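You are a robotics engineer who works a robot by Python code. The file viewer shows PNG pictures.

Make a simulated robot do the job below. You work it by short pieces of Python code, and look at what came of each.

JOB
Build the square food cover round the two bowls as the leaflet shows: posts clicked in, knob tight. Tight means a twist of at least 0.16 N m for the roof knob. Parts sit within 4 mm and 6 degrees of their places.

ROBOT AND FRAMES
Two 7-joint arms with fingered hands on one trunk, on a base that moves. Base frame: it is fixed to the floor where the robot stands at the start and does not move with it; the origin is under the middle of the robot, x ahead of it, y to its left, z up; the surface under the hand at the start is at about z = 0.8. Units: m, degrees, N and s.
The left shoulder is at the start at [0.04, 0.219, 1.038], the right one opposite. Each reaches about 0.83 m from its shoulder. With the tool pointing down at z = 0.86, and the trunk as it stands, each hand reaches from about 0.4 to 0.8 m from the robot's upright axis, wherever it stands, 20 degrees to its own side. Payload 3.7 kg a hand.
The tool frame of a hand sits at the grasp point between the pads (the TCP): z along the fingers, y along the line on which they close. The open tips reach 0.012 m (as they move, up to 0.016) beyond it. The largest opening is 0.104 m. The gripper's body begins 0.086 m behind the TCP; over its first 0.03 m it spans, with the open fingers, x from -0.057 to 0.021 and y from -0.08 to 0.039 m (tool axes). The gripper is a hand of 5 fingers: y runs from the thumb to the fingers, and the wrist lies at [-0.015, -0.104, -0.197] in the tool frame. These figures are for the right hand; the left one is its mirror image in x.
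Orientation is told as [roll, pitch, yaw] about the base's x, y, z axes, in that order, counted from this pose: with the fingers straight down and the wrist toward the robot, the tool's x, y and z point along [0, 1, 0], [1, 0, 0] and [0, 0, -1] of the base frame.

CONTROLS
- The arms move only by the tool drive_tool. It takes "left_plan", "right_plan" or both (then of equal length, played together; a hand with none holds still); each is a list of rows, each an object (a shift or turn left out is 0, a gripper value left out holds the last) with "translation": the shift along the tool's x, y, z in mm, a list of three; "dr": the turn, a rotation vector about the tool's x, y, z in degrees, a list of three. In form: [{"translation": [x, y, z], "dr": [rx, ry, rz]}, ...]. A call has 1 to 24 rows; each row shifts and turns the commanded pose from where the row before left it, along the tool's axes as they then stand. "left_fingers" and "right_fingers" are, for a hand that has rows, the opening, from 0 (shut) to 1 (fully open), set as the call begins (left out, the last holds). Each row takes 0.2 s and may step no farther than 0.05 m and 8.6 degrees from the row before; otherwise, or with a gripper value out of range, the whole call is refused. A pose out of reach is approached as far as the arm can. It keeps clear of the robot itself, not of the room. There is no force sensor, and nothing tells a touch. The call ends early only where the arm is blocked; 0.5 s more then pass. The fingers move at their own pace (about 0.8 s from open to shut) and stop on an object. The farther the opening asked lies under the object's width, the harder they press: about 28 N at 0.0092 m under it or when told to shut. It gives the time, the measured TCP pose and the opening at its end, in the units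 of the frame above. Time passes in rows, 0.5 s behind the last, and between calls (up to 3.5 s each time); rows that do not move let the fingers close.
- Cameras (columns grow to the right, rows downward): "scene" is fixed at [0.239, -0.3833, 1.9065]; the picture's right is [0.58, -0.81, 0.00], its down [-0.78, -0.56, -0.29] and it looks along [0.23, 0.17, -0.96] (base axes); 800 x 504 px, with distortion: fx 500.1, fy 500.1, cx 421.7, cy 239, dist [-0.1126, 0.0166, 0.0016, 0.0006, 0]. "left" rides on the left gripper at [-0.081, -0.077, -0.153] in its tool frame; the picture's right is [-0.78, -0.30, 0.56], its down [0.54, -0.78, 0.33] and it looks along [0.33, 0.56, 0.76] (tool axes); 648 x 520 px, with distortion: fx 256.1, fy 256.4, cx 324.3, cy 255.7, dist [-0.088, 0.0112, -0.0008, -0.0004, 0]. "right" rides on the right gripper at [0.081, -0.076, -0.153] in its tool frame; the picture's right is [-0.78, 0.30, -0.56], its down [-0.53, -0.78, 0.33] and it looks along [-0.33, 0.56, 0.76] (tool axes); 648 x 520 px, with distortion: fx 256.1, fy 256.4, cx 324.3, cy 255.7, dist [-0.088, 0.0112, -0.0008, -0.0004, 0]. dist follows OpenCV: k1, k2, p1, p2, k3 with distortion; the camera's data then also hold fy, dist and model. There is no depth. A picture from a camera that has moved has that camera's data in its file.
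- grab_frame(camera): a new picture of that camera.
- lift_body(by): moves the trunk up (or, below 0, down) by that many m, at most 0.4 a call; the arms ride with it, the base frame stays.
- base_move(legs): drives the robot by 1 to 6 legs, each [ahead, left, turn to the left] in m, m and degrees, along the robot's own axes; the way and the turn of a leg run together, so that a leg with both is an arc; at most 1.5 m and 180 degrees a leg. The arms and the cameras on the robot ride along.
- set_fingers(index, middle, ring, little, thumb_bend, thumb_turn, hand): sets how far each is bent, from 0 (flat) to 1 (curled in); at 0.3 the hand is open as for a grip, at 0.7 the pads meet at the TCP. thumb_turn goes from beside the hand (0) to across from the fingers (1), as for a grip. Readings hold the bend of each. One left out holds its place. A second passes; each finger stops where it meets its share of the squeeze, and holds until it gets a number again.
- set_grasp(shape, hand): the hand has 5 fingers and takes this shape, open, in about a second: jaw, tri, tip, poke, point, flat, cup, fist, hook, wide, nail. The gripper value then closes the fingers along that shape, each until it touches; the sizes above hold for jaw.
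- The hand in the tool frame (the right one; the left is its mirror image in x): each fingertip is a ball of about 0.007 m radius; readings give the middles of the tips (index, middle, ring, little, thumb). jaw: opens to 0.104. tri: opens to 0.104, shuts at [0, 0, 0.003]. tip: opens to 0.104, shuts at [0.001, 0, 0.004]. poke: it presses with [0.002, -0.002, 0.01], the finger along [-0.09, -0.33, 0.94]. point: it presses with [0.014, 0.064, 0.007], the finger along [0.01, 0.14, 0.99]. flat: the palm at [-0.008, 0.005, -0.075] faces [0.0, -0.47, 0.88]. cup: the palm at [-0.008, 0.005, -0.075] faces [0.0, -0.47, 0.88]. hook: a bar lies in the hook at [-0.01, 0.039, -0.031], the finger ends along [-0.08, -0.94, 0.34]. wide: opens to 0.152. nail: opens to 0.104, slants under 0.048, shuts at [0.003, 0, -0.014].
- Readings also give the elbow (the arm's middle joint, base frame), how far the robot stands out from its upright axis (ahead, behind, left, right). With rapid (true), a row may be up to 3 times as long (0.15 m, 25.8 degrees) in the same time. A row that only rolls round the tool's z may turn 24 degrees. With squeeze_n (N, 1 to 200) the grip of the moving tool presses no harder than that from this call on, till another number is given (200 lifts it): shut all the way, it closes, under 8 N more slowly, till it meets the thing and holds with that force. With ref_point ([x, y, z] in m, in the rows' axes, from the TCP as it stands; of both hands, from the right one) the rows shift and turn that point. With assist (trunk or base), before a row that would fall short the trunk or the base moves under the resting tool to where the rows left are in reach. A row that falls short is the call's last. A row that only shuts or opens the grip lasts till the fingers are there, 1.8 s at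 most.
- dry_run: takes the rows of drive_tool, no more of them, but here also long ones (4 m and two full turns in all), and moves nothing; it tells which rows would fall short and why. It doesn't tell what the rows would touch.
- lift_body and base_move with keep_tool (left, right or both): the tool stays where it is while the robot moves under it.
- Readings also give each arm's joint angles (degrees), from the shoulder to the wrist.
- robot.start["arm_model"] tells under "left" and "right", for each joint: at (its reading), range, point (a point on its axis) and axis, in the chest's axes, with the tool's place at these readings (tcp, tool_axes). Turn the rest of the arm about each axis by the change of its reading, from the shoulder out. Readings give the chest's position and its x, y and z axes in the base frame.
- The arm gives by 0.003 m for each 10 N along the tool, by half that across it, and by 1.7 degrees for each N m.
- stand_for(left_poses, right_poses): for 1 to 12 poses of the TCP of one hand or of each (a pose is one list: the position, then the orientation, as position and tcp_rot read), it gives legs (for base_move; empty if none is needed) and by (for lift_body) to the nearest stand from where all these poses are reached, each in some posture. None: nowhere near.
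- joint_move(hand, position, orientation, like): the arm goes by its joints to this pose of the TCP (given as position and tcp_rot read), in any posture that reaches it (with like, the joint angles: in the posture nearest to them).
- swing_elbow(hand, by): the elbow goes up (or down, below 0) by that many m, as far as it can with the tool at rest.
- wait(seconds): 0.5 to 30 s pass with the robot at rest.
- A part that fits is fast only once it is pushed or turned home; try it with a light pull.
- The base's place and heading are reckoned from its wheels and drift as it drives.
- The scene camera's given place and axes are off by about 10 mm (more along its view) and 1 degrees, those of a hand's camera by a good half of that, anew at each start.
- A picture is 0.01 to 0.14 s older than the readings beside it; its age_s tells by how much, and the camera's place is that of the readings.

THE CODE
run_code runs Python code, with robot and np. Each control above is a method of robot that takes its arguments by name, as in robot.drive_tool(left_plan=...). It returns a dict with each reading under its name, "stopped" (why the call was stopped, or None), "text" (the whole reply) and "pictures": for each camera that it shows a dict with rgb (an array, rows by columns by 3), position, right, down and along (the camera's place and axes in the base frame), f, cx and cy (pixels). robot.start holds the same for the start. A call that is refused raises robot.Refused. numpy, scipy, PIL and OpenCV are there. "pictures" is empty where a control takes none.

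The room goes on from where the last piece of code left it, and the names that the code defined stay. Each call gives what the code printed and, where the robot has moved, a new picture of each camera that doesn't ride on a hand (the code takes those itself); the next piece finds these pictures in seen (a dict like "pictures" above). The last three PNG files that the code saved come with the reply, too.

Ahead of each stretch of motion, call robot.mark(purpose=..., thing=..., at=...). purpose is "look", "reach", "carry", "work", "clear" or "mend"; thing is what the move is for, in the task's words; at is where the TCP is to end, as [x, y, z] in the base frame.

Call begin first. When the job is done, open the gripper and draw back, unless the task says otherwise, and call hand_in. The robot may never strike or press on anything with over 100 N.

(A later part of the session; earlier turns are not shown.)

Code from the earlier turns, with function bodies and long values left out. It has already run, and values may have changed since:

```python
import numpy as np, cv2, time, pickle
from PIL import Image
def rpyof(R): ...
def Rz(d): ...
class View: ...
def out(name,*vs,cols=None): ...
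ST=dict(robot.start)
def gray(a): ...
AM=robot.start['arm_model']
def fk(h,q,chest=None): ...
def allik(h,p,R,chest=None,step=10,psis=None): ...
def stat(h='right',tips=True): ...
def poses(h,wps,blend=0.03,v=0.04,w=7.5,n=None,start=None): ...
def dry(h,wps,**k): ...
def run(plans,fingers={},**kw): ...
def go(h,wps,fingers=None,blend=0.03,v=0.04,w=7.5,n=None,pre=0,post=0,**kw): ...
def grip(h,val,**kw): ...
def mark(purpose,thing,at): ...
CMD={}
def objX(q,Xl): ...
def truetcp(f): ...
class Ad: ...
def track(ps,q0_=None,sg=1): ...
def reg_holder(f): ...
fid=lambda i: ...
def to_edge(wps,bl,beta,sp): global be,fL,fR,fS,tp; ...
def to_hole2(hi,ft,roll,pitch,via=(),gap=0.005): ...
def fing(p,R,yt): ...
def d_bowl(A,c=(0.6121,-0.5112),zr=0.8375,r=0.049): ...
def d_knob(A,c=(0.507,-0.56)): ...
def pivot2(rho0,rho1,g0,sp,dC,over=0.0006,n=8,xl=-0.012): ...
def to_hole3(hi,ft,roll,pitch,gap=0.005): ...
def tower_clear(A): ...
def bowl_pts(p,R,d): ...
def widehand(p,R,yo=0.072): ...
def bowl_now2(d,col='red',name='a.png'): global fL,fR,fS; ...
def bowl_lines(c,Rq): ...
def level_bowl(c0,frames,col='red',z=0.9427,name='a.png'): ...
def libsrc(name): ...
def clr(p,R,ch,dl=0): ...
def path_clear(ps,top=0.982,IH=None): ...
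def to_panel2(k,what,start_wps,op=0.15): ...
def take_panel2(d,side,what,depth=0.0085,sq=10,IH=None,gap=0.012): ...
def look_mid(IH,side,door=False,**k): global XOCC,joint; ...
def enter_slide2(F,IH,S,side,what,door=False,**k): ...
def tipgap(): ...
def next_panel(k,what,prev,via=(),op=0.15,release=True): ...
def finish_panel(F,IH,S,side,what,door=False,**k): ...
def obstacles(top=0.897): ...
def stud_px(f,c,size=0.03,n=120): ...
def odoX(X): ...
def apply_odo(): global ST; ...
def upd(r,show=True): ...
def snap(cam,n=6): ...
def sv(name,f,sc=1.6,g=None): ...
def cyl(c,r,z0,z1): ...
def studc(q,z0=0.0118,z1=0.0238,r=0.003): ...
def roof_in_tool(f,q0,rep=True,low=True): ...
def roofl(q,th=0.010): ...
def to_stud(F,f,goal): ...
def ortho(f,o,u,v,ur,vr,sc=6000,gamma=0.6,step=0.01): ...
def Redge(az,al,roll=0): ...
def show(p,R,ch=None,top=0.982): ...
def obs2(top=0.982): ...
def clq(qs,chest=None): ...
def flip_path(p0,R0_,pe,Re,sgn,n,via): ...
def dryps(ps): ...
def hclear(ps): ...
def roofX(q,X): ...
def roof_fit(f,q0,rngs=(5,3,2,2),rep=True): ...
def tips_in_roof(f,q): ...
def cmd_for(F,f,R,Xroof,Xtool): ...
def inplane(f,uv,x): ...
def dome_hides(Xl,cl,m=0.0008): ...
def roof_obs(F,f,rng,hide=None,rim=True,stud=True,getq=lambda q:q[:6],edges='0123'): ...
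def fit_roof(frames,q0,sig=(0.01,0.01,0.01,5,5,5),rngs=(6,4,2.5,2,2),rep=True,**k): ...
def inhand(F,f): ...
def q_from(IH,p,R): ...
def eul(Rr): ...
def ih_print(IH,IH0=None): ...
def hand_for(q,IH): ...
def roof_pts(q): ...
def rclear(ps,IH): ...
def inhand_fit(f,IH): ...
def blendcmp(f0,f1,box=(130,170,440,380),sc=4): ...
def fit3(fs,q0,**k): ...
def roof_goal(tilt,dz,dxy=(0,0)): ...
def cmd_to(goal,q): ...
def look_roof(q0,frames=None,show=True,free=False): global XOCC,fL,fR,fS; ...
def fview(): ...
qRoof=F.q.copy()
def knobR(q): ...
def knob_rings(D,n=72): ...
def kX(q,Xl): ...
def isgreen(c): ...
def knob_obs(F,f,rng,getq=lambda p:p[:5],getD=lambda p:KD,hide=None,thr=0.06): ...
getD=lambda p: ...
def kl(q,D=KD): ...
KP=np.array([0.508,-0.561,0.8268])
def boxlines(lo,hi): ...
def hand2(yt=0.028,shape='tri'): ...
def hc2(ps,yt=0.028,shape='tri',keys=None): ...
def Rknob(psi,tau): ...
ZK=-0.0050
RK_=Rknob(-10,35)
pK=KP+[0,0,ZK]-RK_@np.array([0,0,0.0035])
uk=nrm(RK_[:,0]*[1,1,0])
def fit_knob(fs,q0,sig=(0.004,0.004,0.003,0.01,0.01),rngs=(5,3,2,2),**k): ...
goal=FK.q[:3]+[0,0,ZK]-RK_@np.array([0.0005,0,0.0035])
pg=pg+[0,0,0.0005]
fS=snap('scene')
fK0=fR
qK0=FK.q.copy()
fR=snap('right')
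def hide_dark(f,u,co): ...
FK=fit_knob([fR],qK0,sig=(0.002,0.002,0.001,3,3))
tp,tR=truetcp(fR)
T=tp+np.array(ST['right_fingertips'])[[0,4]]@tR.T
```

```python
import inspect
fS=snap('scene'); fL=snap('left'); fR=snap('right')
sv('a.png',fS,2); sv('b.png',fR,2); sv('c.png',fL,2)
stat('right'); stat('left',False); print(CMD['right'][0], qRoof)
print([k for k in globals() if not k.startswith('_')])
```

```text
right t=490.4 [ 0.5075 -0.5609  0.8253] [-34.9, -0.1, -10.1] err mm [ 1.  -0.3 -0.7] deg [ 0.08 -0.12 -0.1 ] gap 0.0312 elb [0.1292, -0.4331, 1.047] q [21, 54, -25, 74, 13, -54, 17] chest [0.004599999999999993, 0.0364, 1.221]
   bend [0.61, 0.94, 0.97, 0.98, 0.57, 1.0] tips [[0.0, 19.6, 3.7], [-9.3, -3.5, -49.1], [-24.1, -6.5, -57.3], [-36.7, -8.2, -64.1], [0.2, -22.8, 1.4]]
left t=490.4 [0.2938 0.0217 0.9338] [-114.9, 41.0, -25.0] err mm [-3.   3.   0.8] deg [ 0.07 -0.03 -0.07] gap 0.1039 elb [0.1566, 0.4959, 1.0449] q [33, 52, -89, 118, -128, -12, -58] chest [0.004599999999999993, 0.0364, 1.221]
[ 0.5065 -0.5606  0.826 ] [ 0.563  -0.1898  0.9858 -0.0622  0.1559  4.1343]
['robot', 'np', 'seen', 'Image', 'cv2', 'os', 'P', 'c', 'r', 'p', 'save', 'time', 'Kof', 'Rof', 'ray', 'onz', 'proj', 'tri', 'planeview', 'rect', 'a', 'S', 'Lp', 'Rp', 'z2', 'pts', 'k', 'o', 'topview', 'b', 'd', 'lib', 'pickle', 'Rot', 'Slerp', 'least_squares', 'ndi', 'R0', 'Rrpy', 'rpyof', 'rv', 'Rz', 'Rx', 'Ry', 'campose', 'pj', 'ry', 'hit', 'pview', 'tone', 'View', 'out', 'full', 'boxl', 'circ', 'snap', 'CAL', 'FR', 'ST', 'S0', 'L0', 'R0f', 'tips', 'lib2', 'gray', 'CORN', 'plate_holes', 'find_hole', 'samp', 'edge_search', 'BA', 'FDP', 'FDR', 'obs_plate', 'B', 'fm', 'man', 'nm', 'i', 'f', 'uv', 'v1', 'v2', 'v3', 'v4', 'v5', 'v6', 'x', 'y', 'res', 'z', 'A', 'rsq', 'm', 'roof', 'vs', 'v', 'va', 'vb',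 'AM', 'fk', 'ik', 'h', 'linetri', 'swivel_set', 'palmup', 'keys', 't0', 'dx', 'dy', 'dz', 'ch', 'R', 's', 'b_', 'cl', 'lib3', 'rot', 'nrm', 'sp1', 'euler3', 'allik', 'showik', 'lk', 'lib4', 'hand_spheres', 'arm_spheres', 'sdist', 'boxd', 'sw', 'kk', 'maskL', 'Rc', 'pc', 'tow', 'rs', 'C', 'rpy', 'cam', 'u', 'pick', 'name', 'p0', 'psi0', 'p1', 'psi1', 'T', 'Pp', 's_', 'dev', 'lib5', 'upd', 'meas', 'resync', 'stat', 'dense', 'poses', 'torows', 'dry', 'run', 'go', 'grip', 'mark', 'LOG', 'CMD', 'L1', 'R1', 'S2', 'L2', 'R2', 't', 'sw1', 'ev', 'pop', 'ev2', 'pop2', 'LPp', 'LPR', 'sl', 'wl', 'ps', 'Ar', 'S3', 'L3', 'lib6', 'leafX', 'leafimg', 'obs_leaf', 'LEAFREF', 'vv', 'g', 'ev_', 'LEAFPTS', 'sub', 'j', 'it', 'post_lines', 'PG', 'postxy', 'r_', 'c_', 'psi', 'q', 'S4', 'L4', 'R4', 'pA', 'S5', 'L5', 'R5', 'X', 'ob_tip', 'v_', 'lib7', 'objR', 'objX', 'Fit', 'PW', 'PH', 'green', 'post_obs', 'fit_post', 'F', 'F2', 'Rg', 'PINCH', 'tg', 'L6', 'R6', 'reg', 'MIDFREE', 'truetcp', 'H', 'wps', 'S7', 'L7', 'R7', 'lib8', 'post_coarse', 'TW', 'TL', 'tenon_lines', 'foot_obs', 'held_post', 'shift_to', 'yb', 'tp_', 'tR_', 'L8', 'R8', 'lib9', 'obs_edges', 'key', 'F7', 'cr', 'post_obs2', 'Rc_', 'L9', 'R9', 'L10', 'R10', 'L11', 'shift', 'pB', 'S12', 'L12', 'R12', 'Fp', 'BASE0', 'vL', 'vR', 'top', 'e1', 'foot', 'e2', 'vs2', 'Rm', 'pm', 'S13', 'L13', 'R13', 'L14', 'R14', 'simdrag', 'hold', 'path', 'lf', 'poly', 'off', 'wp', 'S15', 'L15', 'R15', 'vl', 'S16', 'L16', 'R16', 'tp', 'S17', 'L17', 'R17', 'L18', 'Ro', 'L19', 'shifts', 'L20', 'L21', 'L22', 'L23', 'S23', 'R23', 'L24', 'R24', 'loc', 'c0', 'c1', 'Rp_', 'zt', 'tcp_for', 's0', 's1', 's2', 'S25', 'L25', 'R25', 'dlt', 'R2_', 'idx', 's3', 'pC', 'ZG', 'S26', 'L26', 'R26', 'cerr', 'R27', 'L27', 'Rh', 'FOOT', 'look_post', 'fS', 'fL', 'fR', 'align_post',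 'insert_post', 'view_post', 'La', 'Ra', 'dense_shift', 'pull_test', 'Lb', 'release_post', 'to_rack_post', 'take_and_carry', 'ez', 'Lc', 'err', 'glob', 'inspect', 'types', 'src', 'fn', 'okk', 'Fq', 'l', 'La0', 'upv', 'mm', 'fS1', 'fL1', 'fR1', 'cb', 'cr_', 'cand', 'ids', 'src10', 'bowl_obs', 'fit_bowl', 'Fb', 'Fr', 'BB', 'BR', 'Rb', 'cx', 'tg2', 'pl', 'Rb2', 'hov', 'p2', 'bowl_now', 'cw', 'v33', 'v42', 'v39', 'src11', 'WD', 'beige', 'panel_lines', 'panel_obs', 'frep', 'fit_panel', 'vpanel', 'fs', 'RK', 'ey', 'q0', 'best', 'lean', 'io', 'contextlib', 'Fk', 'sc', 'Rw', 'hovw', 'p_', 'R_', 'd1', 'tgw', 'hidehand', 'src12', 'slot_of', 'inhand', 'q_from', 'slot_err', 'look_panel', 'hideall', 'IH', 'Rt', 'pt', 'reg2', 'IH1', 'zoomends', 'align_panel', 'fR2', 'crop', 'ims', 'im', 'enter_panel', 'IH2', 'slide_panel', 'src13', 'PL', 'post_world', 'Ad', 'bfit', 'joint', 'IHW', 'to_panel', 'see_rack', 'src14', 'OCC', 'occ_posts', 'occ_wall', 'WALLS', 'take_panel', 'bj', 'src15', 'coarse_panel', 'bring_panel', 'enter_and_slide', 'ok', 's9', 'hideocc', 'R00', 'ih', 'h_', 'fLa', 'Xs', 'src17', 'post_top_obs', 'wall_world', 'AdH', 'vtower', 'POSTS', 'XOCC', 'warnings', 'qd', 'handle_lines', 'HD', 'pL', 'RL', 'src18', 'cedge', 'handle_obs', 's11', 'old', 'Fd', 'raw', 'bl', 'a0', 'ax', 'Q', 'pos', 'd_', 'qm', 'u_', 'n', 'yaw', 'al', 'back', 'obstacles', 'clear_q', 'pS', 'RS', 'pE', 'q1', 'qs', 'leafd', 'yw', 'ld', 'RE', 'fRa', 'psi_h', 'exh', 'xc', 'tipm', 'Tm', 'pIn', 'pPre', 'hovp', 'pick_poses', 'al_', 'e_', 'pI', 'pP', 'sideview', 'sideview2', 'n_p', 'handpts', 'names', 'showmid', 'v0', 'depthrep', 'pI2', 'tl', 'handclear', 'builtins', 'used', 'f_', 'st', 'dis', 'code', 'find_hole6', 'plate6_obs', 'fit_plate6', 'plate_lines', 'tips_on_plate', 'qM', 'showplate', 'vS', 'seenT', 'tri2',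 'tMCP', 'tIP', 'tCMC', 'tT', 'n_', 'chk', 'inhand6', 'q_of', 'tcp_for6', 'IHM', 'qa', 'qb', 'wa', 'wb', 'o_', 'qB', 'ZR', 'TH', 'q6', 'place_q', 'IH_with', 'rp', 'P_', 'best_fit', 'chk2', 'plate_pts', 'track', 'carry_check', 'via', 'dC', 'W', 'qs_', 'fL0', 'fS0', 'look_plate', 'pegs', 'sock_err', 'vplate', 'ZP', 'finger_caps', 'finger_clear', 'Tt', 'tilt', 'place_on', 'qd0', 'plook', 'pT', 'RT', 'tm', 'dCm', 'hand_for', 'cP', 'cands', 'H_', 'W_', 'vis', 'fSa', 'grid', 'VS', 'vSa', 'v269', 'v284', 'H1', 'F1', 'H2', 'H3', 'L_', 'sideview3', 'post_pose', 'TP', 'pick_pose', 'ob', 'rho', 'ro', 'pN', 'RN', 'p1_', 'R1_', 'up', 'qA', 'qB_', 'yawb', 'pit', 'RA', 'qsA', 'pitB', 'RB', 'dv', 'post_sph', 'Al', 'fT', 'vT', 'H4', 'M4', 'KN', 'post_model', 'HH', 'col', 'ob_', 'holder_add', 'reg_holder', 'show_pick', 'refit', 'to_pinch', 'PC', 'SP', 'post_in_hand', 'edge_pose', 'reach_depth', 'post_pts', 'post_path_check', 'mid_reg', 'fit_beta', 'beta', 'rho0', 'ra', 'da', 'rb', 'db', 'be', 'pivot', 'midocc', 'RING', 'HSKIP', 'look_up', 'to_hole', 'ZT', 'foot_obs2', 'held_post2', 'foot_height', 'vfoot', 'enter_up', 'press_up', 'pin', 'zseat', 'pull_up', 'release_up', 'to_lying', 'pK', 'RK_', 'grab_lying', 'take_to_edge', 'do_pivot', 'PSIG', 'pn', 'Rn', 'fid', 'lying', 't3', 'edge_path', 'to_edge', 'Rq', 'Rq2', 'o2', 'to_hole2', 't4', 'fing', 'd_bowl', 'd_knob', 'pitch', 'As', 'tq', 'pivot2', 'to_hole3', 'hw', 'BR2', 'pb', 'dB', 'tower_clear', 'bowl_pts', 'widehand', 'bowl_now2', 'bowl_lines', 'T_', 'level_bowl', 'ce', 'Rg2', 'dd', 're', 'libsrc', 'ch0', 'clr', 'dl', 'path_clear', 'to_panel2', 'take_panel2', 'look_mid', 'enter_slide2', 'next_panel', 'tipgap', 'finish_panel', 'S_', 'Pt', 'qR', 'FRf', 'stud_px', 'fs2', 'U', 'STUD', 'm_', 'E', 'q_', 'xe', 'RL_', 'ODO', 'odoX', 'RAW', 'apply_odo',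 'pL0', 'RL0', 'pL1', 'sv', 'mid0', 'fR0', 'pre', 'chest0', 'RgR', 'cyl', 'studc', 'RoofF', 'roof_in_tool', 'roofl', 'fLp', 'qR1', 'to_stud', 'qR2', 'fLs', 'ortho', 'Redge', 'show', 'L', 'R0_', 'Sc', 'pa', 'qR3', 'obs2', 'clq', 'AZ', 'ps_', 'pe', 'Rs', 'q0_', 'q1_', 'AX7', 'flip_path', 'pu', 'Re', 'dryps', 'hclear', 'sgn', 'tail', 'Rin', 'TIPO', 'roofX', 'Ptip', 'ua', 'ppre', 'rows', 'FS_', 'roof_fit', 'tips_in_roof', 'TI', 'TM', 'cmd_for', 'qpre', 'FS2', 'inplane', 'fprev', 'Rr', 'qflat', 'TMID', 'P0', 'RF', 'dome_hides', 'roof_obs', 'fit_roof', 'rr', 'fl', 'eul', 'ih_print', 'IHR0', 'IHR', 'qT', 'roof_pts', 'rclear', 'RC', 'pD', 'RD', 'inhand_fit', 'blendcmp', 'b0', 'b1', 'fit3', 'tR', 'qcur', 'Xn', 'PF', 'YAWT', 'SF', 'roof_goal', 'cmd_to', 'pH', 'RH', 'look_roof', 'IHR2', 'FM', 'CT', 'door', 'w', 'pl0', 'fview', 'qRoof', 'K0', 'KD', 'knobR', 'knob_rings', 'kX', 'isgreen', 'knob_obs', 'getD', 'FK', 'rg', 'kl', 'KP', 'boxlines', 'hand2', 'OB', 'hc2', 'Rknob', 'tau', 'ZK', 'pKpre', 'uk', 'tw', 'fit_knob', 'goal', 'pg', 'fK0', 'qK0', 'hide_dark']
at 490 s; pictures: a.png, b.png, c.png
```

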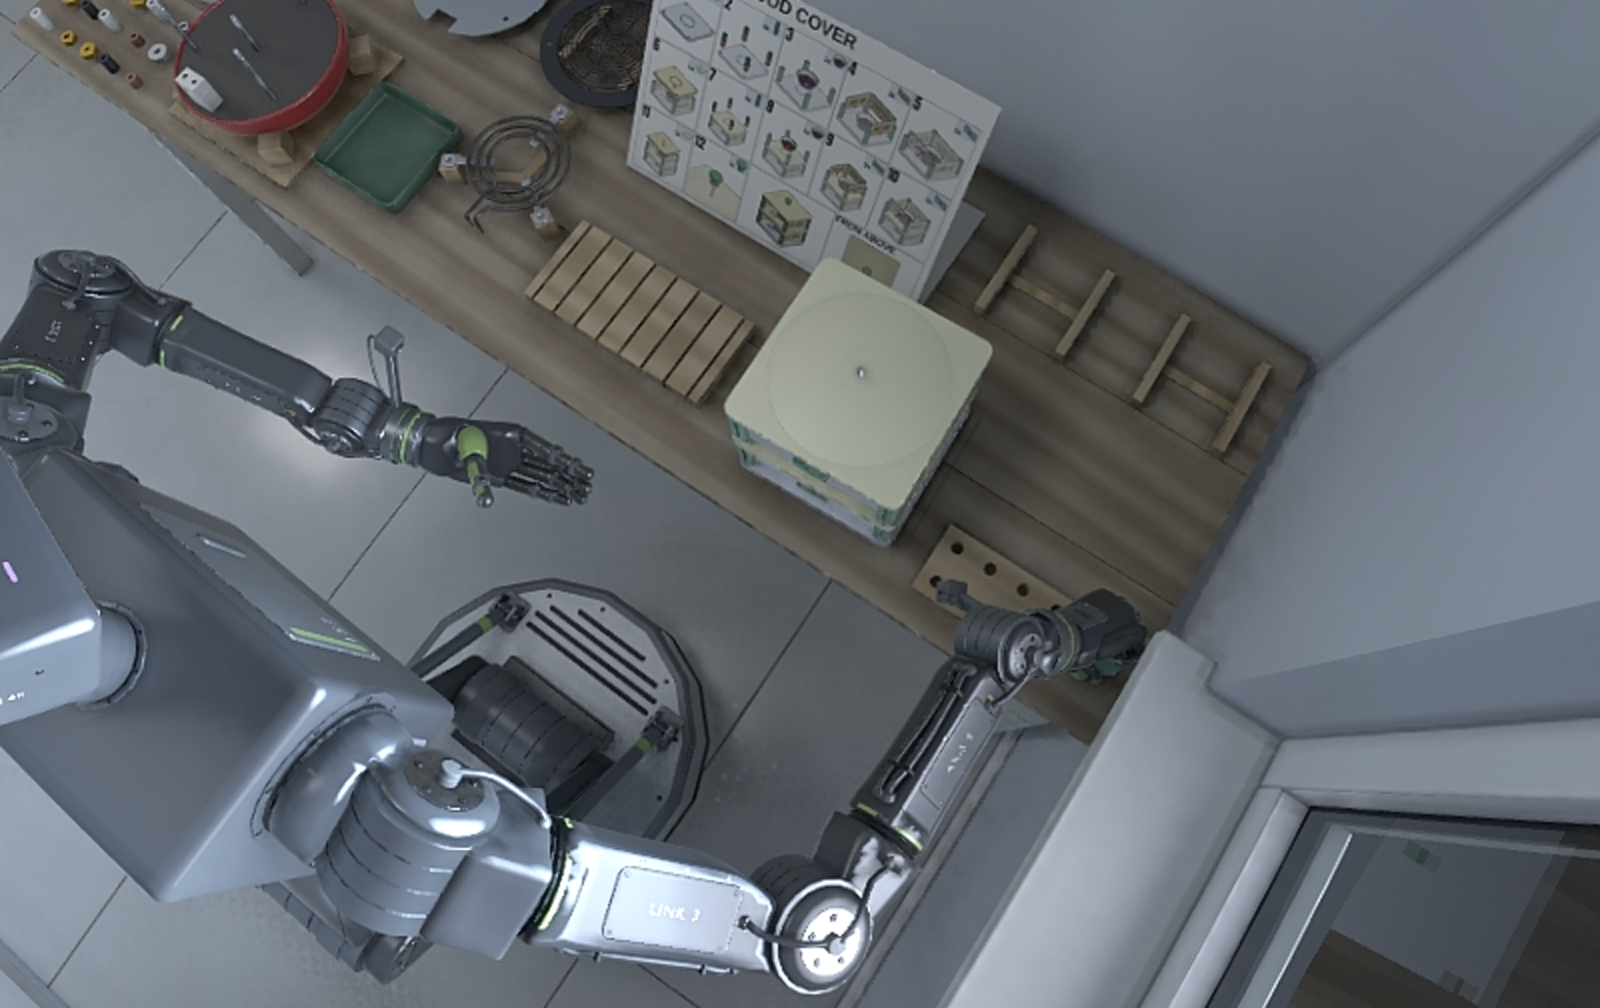

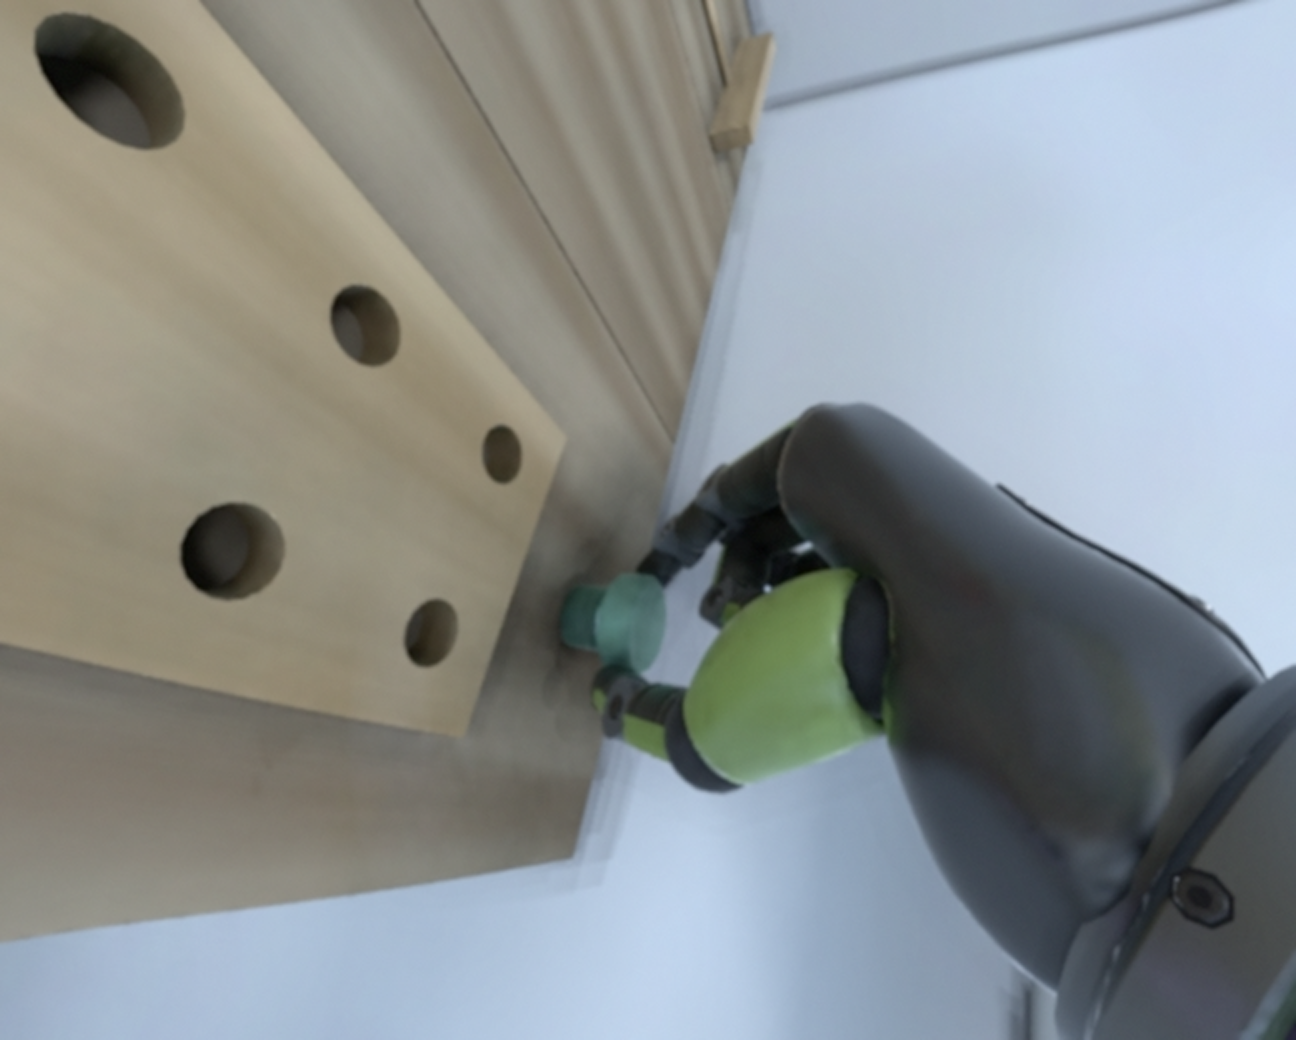

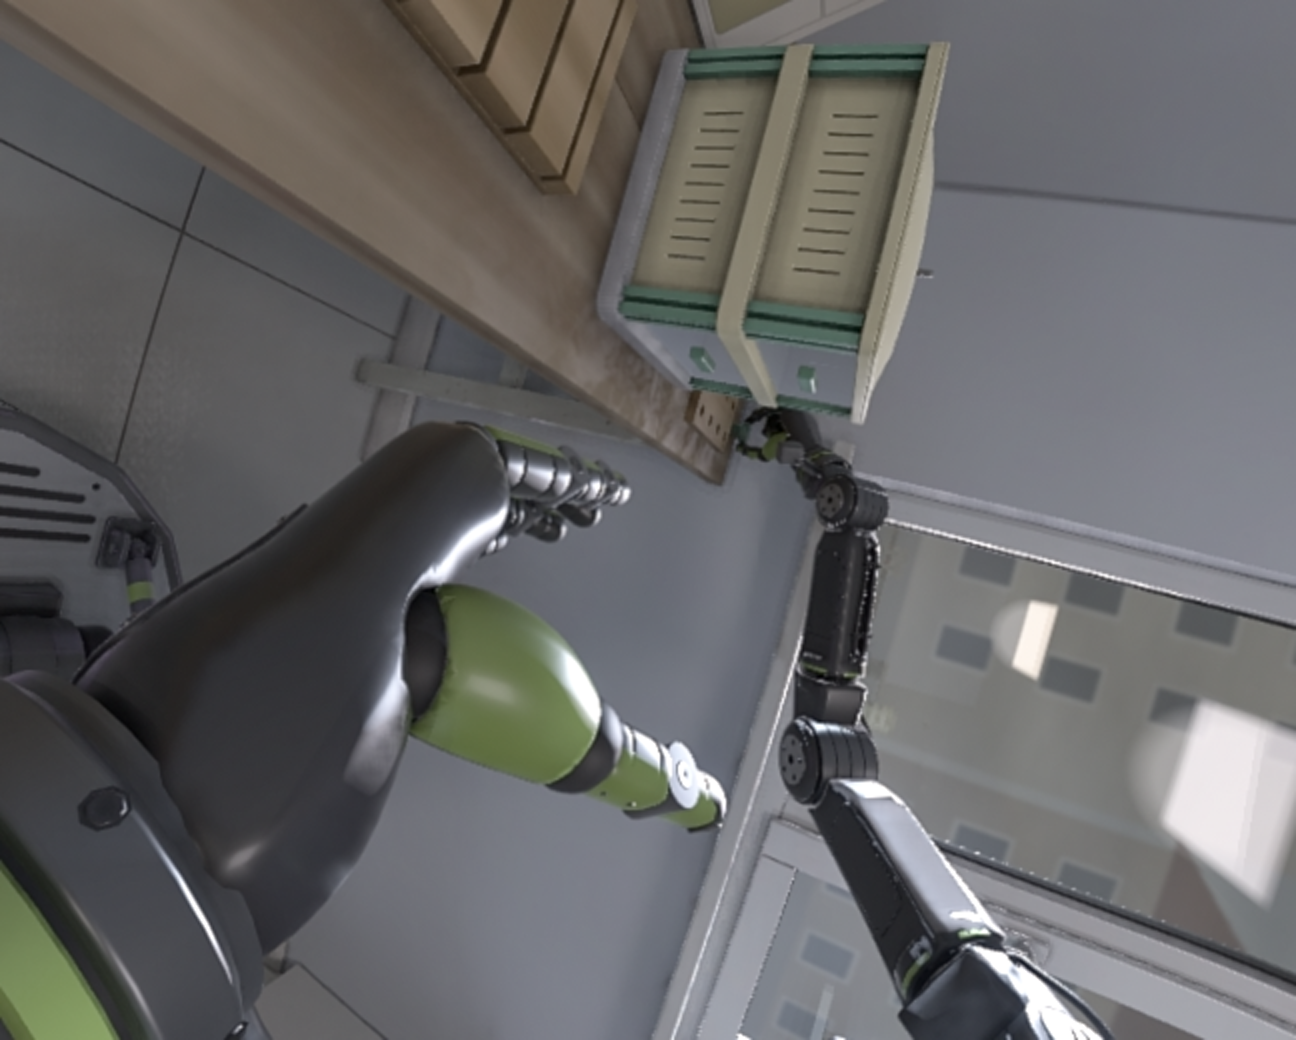

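```python
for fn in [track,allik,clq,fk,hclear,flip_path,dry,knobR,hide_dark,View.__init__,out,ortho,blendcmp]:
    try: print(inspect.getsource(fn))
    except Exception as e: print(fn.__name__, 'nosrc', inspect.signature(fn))
print(AM['right'] if isinstance(AM,dict) else AM)
print(FK.q, KP if np.size(KP)<20 else type(KP))
```

```text
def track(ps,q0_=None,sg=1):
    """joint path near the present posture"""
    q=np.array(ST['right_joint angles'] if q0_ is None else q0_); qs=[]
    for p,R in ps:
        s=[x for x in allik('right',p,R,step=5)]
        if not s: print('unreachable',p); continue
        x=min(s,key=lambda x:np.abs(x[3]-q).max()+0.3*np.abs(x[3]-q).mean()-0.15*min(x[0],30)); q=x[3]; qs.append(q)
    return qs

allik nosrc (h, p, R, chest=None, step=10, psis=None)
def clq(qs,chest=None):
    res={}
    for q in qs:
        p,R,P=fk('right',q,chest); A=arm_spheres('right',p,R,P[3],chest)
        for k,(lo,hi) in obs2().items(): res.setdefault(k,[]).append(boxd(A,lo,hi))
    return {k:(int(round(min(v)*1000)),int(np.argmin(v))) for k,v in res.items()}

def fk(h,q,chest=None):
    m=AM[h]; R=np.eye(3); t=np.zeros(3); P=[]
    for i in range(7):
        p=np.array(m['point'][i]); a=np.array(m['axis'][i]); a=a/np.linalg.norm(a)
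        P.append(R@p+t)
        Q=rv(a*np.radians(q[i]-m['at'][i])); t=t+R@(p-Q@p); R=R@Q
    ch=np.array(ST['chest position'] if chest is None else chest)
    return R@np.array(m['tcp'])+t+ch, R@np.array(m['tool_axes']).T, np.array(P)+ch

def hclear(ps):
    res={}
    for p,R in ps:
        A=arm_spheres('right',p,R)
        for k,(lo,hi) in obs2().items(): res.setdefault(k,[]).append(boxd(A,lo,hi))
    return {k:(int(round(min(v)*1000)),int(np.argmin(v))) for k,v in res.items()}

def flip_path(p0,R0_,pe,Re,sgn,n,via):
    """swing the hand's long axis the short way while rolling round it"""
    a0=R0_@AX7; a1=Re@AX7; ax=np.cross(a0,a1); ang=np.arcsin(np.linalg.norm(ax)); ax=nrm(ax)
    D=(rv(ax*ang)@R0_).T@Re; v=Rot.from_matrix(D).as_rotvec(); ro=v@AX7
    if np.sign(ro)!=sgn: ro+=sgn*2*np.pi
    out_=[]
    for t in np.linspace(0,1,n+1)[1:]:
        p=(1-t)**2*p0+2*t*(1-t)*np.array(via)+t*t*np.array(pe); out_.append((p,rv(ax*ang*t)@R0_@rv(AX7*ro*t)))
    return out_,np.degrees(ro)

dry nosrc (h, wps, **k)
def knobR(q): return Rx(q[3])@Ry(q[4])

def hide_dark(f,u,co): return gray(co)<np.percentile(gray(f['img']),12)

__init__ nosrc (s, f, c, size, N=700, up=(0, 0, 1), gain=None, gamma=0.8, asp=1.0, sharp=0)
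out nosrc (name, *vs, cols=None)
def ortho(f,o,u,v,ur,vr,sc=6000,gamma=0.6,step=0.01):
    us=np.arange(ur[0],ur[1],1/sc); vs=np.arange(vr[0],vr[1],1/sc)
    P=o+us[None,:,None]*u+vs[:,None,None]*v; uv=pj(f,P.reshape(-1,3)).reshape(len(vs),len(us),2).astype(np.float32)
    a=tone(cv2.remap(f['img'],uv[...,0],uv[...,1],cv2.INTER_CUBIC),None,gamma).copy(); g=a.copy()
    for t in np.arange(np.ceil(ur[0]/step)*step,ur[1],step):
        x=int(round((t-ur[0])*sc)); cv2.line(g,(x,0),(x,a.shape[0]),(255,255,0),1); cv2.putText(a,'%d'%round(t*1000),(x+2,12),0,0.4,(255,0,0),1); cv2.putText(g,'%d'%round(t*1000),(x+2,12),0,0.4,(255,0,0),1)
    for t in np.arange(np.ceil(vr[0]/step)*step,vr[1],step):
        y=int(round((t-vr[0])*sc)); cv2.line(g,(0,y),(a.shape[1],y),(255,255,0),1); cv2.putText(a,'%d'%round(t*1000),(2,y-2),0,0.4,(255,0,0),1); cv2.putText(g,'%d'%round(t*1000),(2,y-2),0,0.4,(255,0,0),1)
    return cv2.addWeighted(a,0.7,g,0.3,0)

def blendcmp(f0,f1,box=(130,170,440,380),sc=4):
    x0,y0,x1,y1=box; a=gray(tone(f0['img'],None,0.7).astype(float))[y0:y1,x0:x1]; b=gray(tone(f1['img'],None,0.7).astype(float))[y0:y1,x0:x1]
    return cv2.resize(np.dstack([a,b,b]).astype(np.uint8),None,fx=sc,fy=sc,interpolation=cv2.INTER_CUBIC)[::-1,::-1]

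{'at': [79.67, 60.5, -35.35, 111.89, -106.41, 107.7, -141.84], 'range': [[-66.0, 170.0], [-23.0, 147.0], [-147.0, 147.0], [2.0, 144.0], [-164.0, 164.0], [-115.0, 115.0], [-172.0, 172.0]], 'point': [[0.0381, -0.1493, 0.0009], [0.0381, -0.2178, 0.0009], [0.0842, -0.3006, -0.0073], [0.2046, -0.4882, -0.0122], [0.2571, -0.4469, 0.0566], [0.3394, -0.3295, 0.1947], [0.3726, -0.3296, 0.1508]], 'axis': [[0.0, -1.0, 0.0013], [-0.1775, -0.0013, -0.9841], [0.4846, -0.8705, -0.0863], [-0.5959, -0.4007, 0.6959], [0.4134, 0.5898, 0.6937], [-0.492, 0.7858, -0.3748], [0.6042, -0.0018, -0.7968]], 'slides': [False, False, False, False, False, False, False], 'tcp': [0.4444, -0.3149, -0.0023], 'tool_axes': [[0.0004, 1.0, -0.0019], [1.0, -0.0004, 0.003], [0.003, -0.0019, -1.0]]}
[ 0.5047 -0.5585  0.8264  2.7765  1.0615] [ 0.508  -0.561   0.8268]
at 490 s; pictures: none, as the robot has not moved
```

```python
STUD=objX(qRoof,np.array([[0,0,0.0238]]))[0]; print('stud top',STUD)
pS=np.array([STUD[0],STUD[1],1.032])
for tau in (35,0):
  print('tau',tau)
  for psi in range(150,-121,-15):
    s=allik('right',pS,Rknob(psi,tau),step=5)
    if not s: print(psi,'none'); continue
    s2=[x for x in s if x[3][5]<=115]
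    best=sorted(s,key=lambda x:-x[0])
    A=[x for x in best if x[3][5]<0][:1]+[x for x in best if x[3][5]>=0][:1]
    print(psi,[(round(x[0]),np.round(x[3]).astype(int).tolist()) for x in A])
```

```text
stud top [ 0.563  -0.1898  1.0096]
tau 35
150 [(18, [92, 36, -101, 44, 146, -97, -153]), (21, [100, 33, -124, 44, -16, 94, 20])]
135 [(30, [84, 46, -82, 61, 133, -85, -134]), (37, [98, 45, -109, 61, -28, 78, 38])]
120 [(41, [73, 51, -66, 75, 121, -74, -114]), (50, [92, 53, -97, 75, -41, 65, 57])]
105 [(53, [69, 56, -62, 87, 111, -62, -96]), (57, [80, 58, -80, 87, -60, 56, 81])]
90 [(47, [51, 51, -38, 97, 86, -65, -72]), (47, [51, 51, -38, 97, -94, 65, 108])]
75 [(39, [41, 41, -22, 105, 62, -74, -54]), (39, [41, 41, -22, 105, -118, 74, 126])]
60 [(34, [39, 35, -21, 110, 44, -80, -38]), (28, [39, 35, -21, 110, -136, 80, 142])]
45 [(32, [46, 39, -34, 112, 34, -82, -15]), (20, [112, 50, -122, 112, -133, 47, -152])]
30 [(33, [70, 46, -68, 111, 34, -81, 18]), (28, [109, 44, -119, 111, -135, 62, -138])]
15 [(37, [102, 39, -110, 106, 46, -78, 49]), (31, [107, 38, -116, 106, -132, 75, -128])]
0 [(28, [105, 31, -114, 99, 52, -87, 61]), (28, [105, 31, -114, 99, -128, 87, -119])]
-15 [(25, [109, 22, -122, 90, 65, -89, 71]), (25, [109, 22, -122, 90, -115, 89, -109])]
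-30 [(21, [109, 16, -126, 78, 75, -94, 77]), (21, [109, 16, -126, 78, -105, 94, -103])]
-45 [(17, [108, 9, -130, 65, 85, -98, 81]), (17, [108, 9, -130, 65, -95, 98, -99])]
-60 [(11, [104, 3, -134, 49, 95, -104, 82]), (11, [104, 3, -134, 49, -85, 104, -98])]
-75 [(4, [98, -3, -139, 27, 102, -111, 80]), (4, [98, -3, -139, 27, -78, 111, -100])]
-90 none
-105 none
-120 none
tau 0
150 none
135 [(4, [96, 13, -131, 17, 157, -111, -131]), (5, [97, 12, -141, 17, -14, 110, 47])]
120 [(17, [97, 25, -112, 36, 144, -98, -111]), (19, [101, 23, -128, 36, -23, 96, 65])]
105 [(28, [95, 34, -102, 49, 136, -87, -93]), (30, [100, 32, -114, 49, -34, 85, 84])]
90 [(36, [91, 41, -90, 61, 126, -79, -74]), (40, [97, 40, -103, 61, -45, 75, 103])]
75 [(44, [87, 46, -83, 71, 116, -71, -55]), (49, [95, 46, -97, 71, -55, 66, 122])]
60 [(53, [91, 51, -90, 80, 111, -59, -36]), (34, [105, 49, -113, 80, -54, 51, 138])]
45 [(56, [85, 53, -82, 88, 95, -58, -12]), (16, [49, 25, -11, 88, -127, 99, 156])]
30 [(49, [74, 52, -66, 95, 75, -65, 10]), (10, [45, 14, 0, 95, -148, 105, 162])]
15 [(45, [73, 51, -66, 99, 63, -70, 31]), (32, [109, 51, -114, 99, -103, 48, -140])]
0 [(42, [85, 51, -82, 102, 59, -71, 54]), (42, [85, 51, -82, 102, -121, 71, -126])]
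-15 [(42, [102, 47, -105, 102, 61, -71, 77]), (42, [102, 47, -105, 102, -119, 71, -103])]
-30 [(37, [105, 41, -110, 100, 62, -78, 93]), (37, [105, 41, -110, 100, -118, 78, -87])]
-45 [(31, [108, 35, -114, 96, 67, -84, 107]), (31, [108, 35, -114, 96, -113, 84, -73])]
-60 [(26, [110, 29, -118, 90, 75, -89, 119]), (26, [110, 29, -118, 90, -105, 89, -61])]
-75 [(22, [111, 23, -122, 82, 84, -93, 128]), (22, [111, 23, -122, 82, -96, 93, -52])]
-90 [(18, [111, 18, -126, 73, 93, -97, 137]), (18, [111, 18, -126, 73, -87, 97, -43])]
-105 [(15, [110, 13, -130, 63, 103, -100, 143]), (15, [110, 13, -130, 63, -77, 100, -37])]
-120 [(11, [108, 9, -135, 52, 113, -104, 149]), (11, [108, 9, -135, 52, -67, 104, -31])]
at 490 s; pictures: none, as the robot has not moved
```

```python
p0,Rk0=CMD['right']; print(uk)
fK0=snap('right'); 
Rk1=Rknob(-10,35)
w1=p0+0.028*np.r_[uk[:2],0]+[0,0,0.022]
w2=np.array([0.512,-0.515,0.93]); w3=np.array([0.525,-0.44,1.04]); w4=np.array([0.552,-0.28,1.075]); w5=np.array([STUD[0],STUD[1],1.055])
wps=[(w1,Rk1),(w2,Rk1),(w3,Rknob(8,35)),(w4,Rknob(65,35)),(w5,Rknob(112,35))]
ps=poses('right',wps,blend=0.04,v=0.035,w=7.5); print(len(ps))
for p,R in ps: print(p.round(3),np.round(rpyof(R)),hc2([(p,R)],0.021,'tip'))
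dryps(ps)
qs=track(ps); print(np.round(qs)); print(clq(qs))
```

```text
[ 0.1736  0.9848 -0.    ]
22
[ 0.509 -0.543  0.84 ] [-35.   0. -10.] {'sill': 18, 'wall': 40, 'table': 24, 'holder': 31, 'tower': 46}
[ 0.511 -0.528  0.871] [-35.   0. -10.] {'sill': 18, 'wall': 54, 'table': 55, 'holder': 46, 'tower': 31}
[ 0.512 -0.52   0.905] [-35.   0. -10.] {'sill': 20, 'wall': 63, 'table': 89, 'holder': 78, 'tower': 23}
[ 0.513 -0.508  0.937] [-35.   0.  -9.] {'sill': 33, 'wall': 76, 'table': 121, 'holder': 109, 'tower': 19}
[ 0.516 -0.49   0.966] [-35.   0.  -4.] {'sill': 62, 'wall': 95, 'table': 151, 'holder': 139, 'tower': 34}
[ 0.52  -0.471  0.995] [-35.   0.   1.] {'sill': 84, 'wall': 116, 'table': 179, 'holder': 167, 'tower': 59}
[ 0.523 -0.45   1.022] [-35.   0.   5.] {'sill': 108, 'wall': 138, 'table': 207, 'holder': 195, 'tower': 87}
[ 0.527 -0.428  1.039] [-35.   0.  11.] {'sill': 131, 'wall': 162, 'table': 223, 'holder': 211, 'tower': 106}
[ 0.53  -0.409  1.046] [-35.   0.  19.] {'sill': 149, 'wall': 182, 'table': 231, 'holder': 219, 'tower': 93}
[ 0.534 -0.389  1.051] [-35.   0.  26.] {'sill': 167, 'wall': 200, 'table': 236, 'holder': 224, 'tower': 79}
[ 0.537 -0.368  1.056] [-35.   0.  34.] {'sill': 186, 'wall': 210, 'table': 240, 'holder': 229, 'tower': 66}
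[ 0.541 -0.347  1.06 ] [-35.   0.  41.] {'sill': 205, 'wall': 212, 'table': 245, 'holder': 234, 'tower': 56}
[ 0.544 -0.326  1.065] [-35.   0.  49.] {'sill': 225, 'wall': 215, 'table': 249, 'holder': 240, 'tower': 52}
[ 0.548 -0.305  1.069] [-35.   0.  56.] {'sill': 245, 'wall': 217, 'table': 253, 'holder': 247, 'tower': 55}
[ 0.551 -0.284  1.071] [-35.   0.  63.] {'sill': 265, 'wall': 220, 'table': 255, 'holder': 250, 'tower': 57}
[ 0.553 -0.269  1.07 ] [-35.   0.  71.] {'sill': 279, 'wall': 218, 'table': 255, 'holder': 252, 'tower': 57}
[ 0.555 -0.255  1.069] [-35.   0.  78.] {'sill': 286, 'wall': 216, 'table': 253, 'holder': 254, 'tower': 55}
[ 0.557 -0.24   1.066] [-35.   0.  86.] {'sill': 278, 'wall': 216, 'table': 251, 'holder': 256, 'tower': 53}
[ 0.559 -0.226  1.063] [-35.   0.  93.] {'sill': 270, 'wall': 217, 'table': 247, 'holder': 258, 'tower': 49}
[ 0.56  -0.212  1.06 ] [-35.   0. 101.] {'sill': 264, 'wall': 220, 'table': 244, 'holder': 261, 'tower': 46}
[ 0.562 -0.198  1.057] [-35.   0. 108.] {'sill': 260, 'wall': 224, 'table': 241, 'holder': 266, 'tower': 43}
[ 0.563 -0.19   1.055] [-35.   0. 112.] {'sill': 258, 'wall': 228, 'table': 239, 'holder': 269, 'tower': 41}
dry 22 every row is in reach
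[[ 23.  55. -28.  78.  14. -58.  20.]
 [ 25.  57. -29.  83.  16. -63.  20.]
 [ 27.  59. -29.  88.  18. -68.  19.]
 [ 30.  61. -30.  92.  21. -72.  18.]
 [ 32.  63. -30.  97.  25. -74.  15.]
 [ 36.  65. -31. 101.  29. -75.  12.]
 [ 40.  66. -33. 104.  33. -76.   9.]
 [ 43.  67. -34. 106.  37. -75.   5.]
 [ 43.  68. -33. 108.  42. -72.  -1.]
 [ 44.  68. -33. 109.  46. -69.  -6.]
 [ 45.  68. -34. 109.  51. -66. -13.]
 [ 47.  68. -35. 109.  57. -64. -19.]
 [ 49.  68. -37. 108.  63. -62. -27.]
 [ 52.  67. -40. 107.  69. -60. -34.]
 [ 55.  66. -42. 106.  75. -59. -42.]
 [ 57.  65. -44. 103.  82. -59. -52.]
 [ 59.  64. -47. 100.  89. -59. -62.]
 [ 56.  59. -41.  97.  92. -64. -71.]
 [ 55.  55. -37.  93.  95. -70. -79.]
 [ 54.  50. -33.  89.  96. -76. -87.]
 [ 55.  45. -30.  85.  96. -83. -94.]
 [ 56.  44. -32.  82.  98. -85. -98.]]
{'tower': (18, 2), 'table': (24, 0), 'sill': (20, 2), 'wall': (21, 0), 'back': (346, 11), 'leaf': (178, 16), 'roof': (208, 1)}
at 490 s; pictures: scene
```

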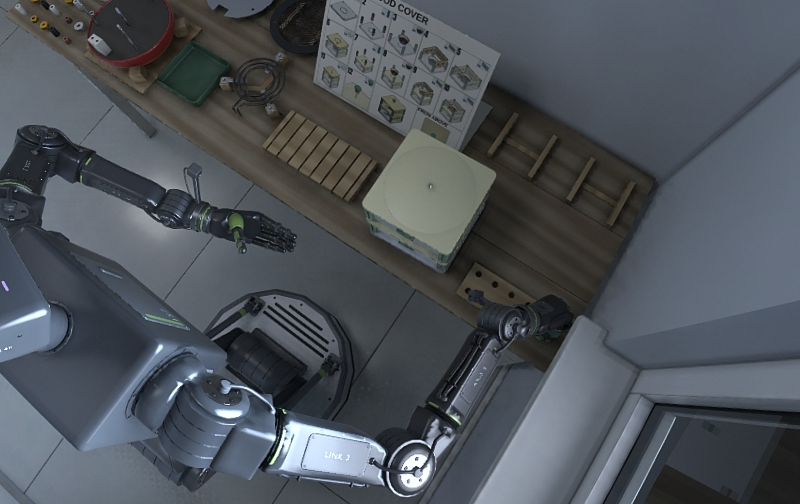

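```python
mark('carry','knob',[STUD[0],STUD[1],1.03])
ua=np.r_[uk[:2],0]
r=run({'right':[(p0+0.002*ua+[0,0,0.006],Rk1),(p0+0.014*ua+[0,0,0.016],Rk1),(p0+0.028*ua+[0,0,0.030],Rk1)]})
stat('right')
fK1=snap('right'); 
Image.fromarray(blendcmp(fK0,fK1,box=(240,240,400,380),sc=7)).save('a.png'); sv('b.png',fK1,2)
```

```text
right t=491.5 [ 0.5111 -0.5318  0.8587] [-35.0, -0.2, -10.1] err mm [-0.2  1.2  2.7] deg [-0.03 -0.2  -0.1 ] gap 0.0282 elb [0.1321, -0.4347, 1.055] q [22, 55, -24, 82, 13, -62, 18] chest [0.004500000000000004, 0.0368, 1.221]
   bend [0.6, 1.0, 1.0, 1.0, 0.57, 1.0] tips [[1.3, 19.0, 4.0], [-9.3, -4.2, -56.2], [-24.9, -5.1, -65.5], [-36.6, -6.5, -70.2], [-0.4, -23.2, 3.3]]
at 491 s; pictures: scene, a.png, b.png
```

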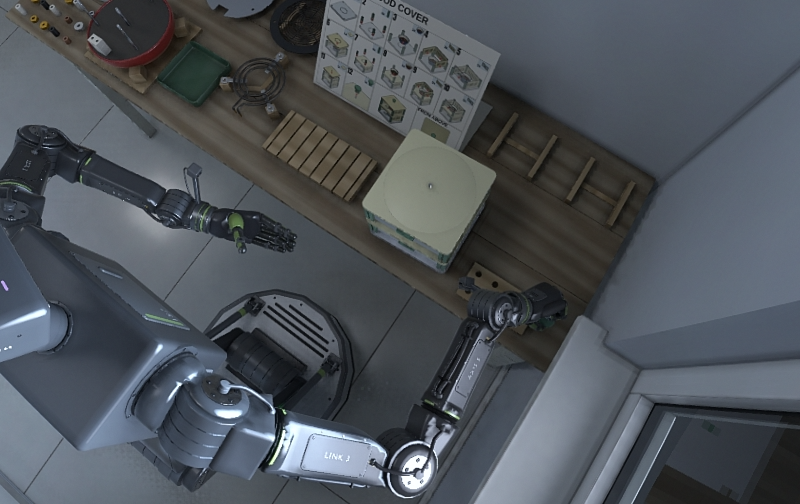

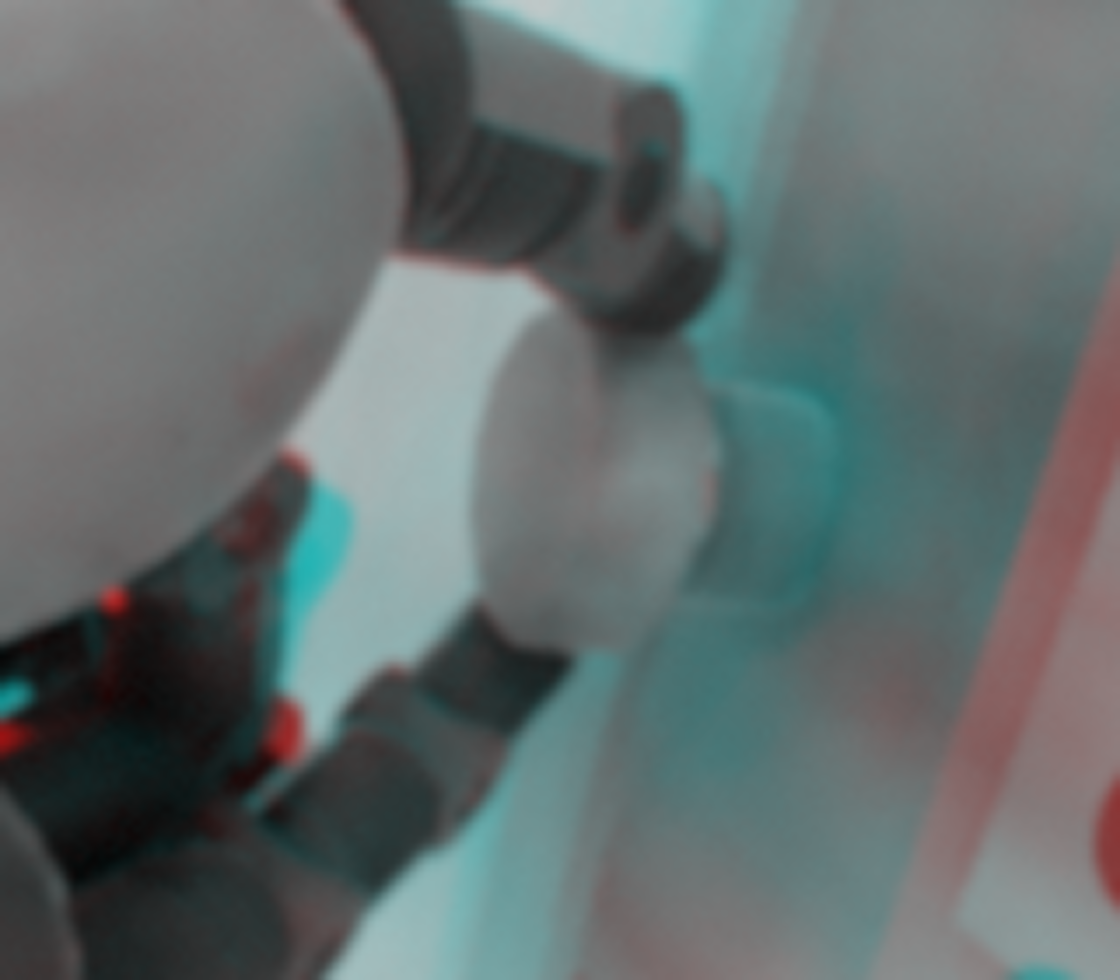

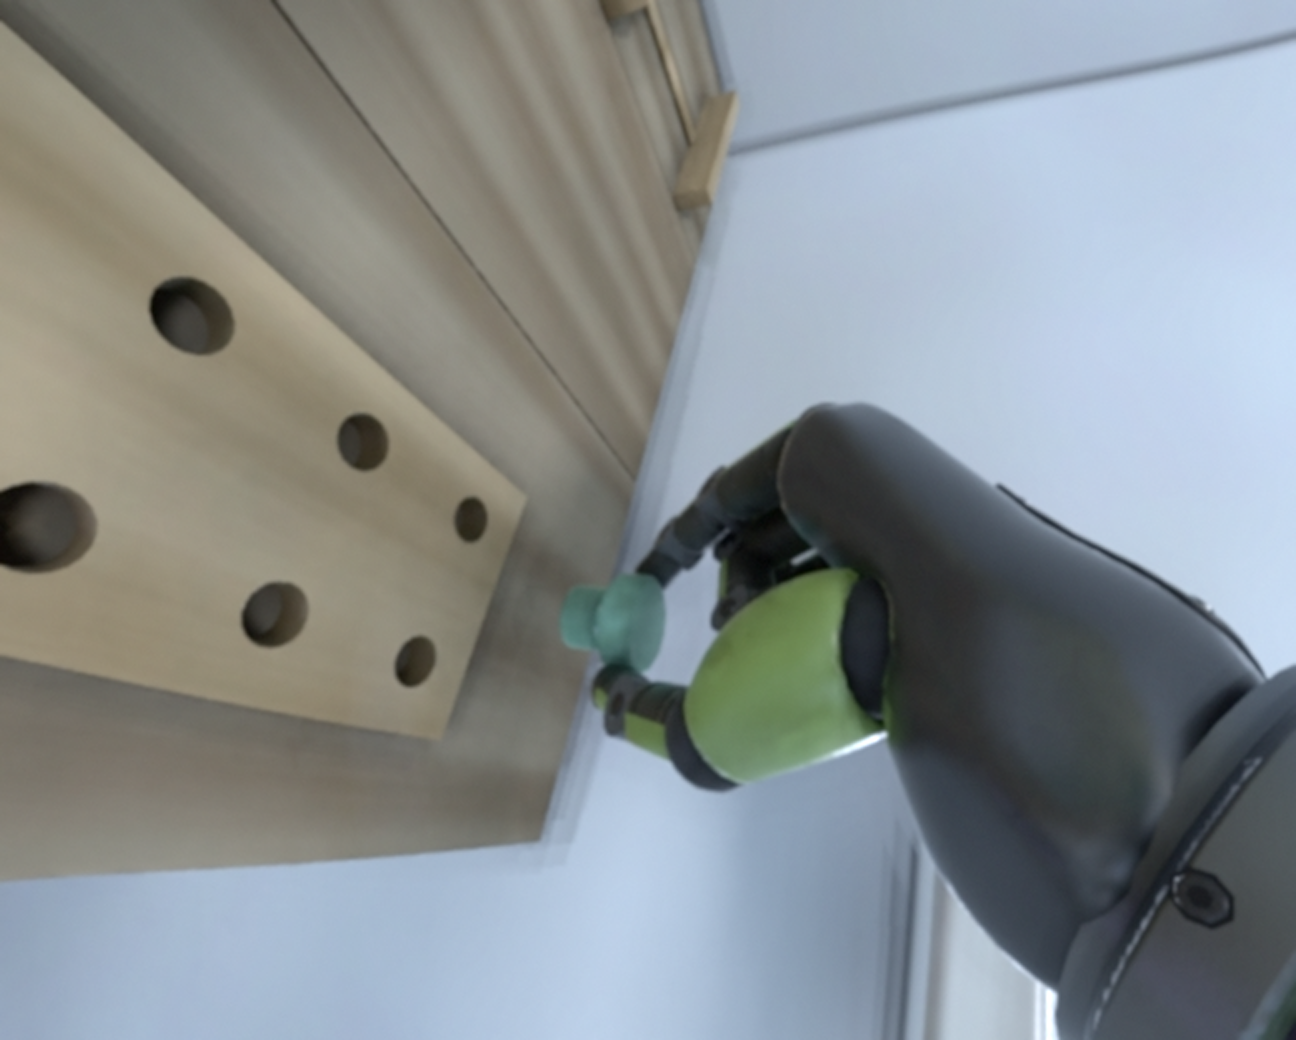

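```python
w2=np.array([0.510,-0.518,0.93]); w5=np.array([STUD[0]+0.001,STUD[1],1.050])
wps=[(w2,Rk1),(w3,Rknob(8,35)),(w4,Rknob(65,35)),(w5,Rknob(112,35))]
ps=poses('right',wps,blend=0.04,v=0.035,w=7.5); print(len(ps),hc2(ps,0.021,'tip'))
r=run({'right':ps}); stat('right')
fR=snap('right'); fL=snap('left'); fS=snap('scene')
Image.fromarray(blendcmp(fK1,fR,box=(240,240,400,380),sc=6)).save('a.png'); sv('b.png',fR,2); sv('c.png',fL,2)
```

```text
21 {'sill': (16, 0), 'wall': (54, 0), 'table': (62, 0), 'holder': (53, 0), 'tower': (23, 2)}
right t=496.2 [ 0.5635 -0.1892  1.0496] [-35.2, -0.2, 112.1] err mm [-0.5  0.6 -0.4] deg [ 0.26 -0.11  0.1 ] gap 0.0282 elb [0.2479, -0.386, 1.0948] q [55, 43, -30, 82, 97, -86, -98] chest [0.004500000000000004, 0.0392, 1.2215]
   bend [0.6, 1.0, 1.0, 1.0, 0.57, 1.0] tips [[1.3, 19.0, 4.0], [-9.4, -2.2, -59.2], [-24.7, -3.9, -66.1], [-37.0, -5.9, -71.4], [1.4, -23.3, 3.2]]
at 496 s; pictures: scene, a.png, b.png, c.png
```

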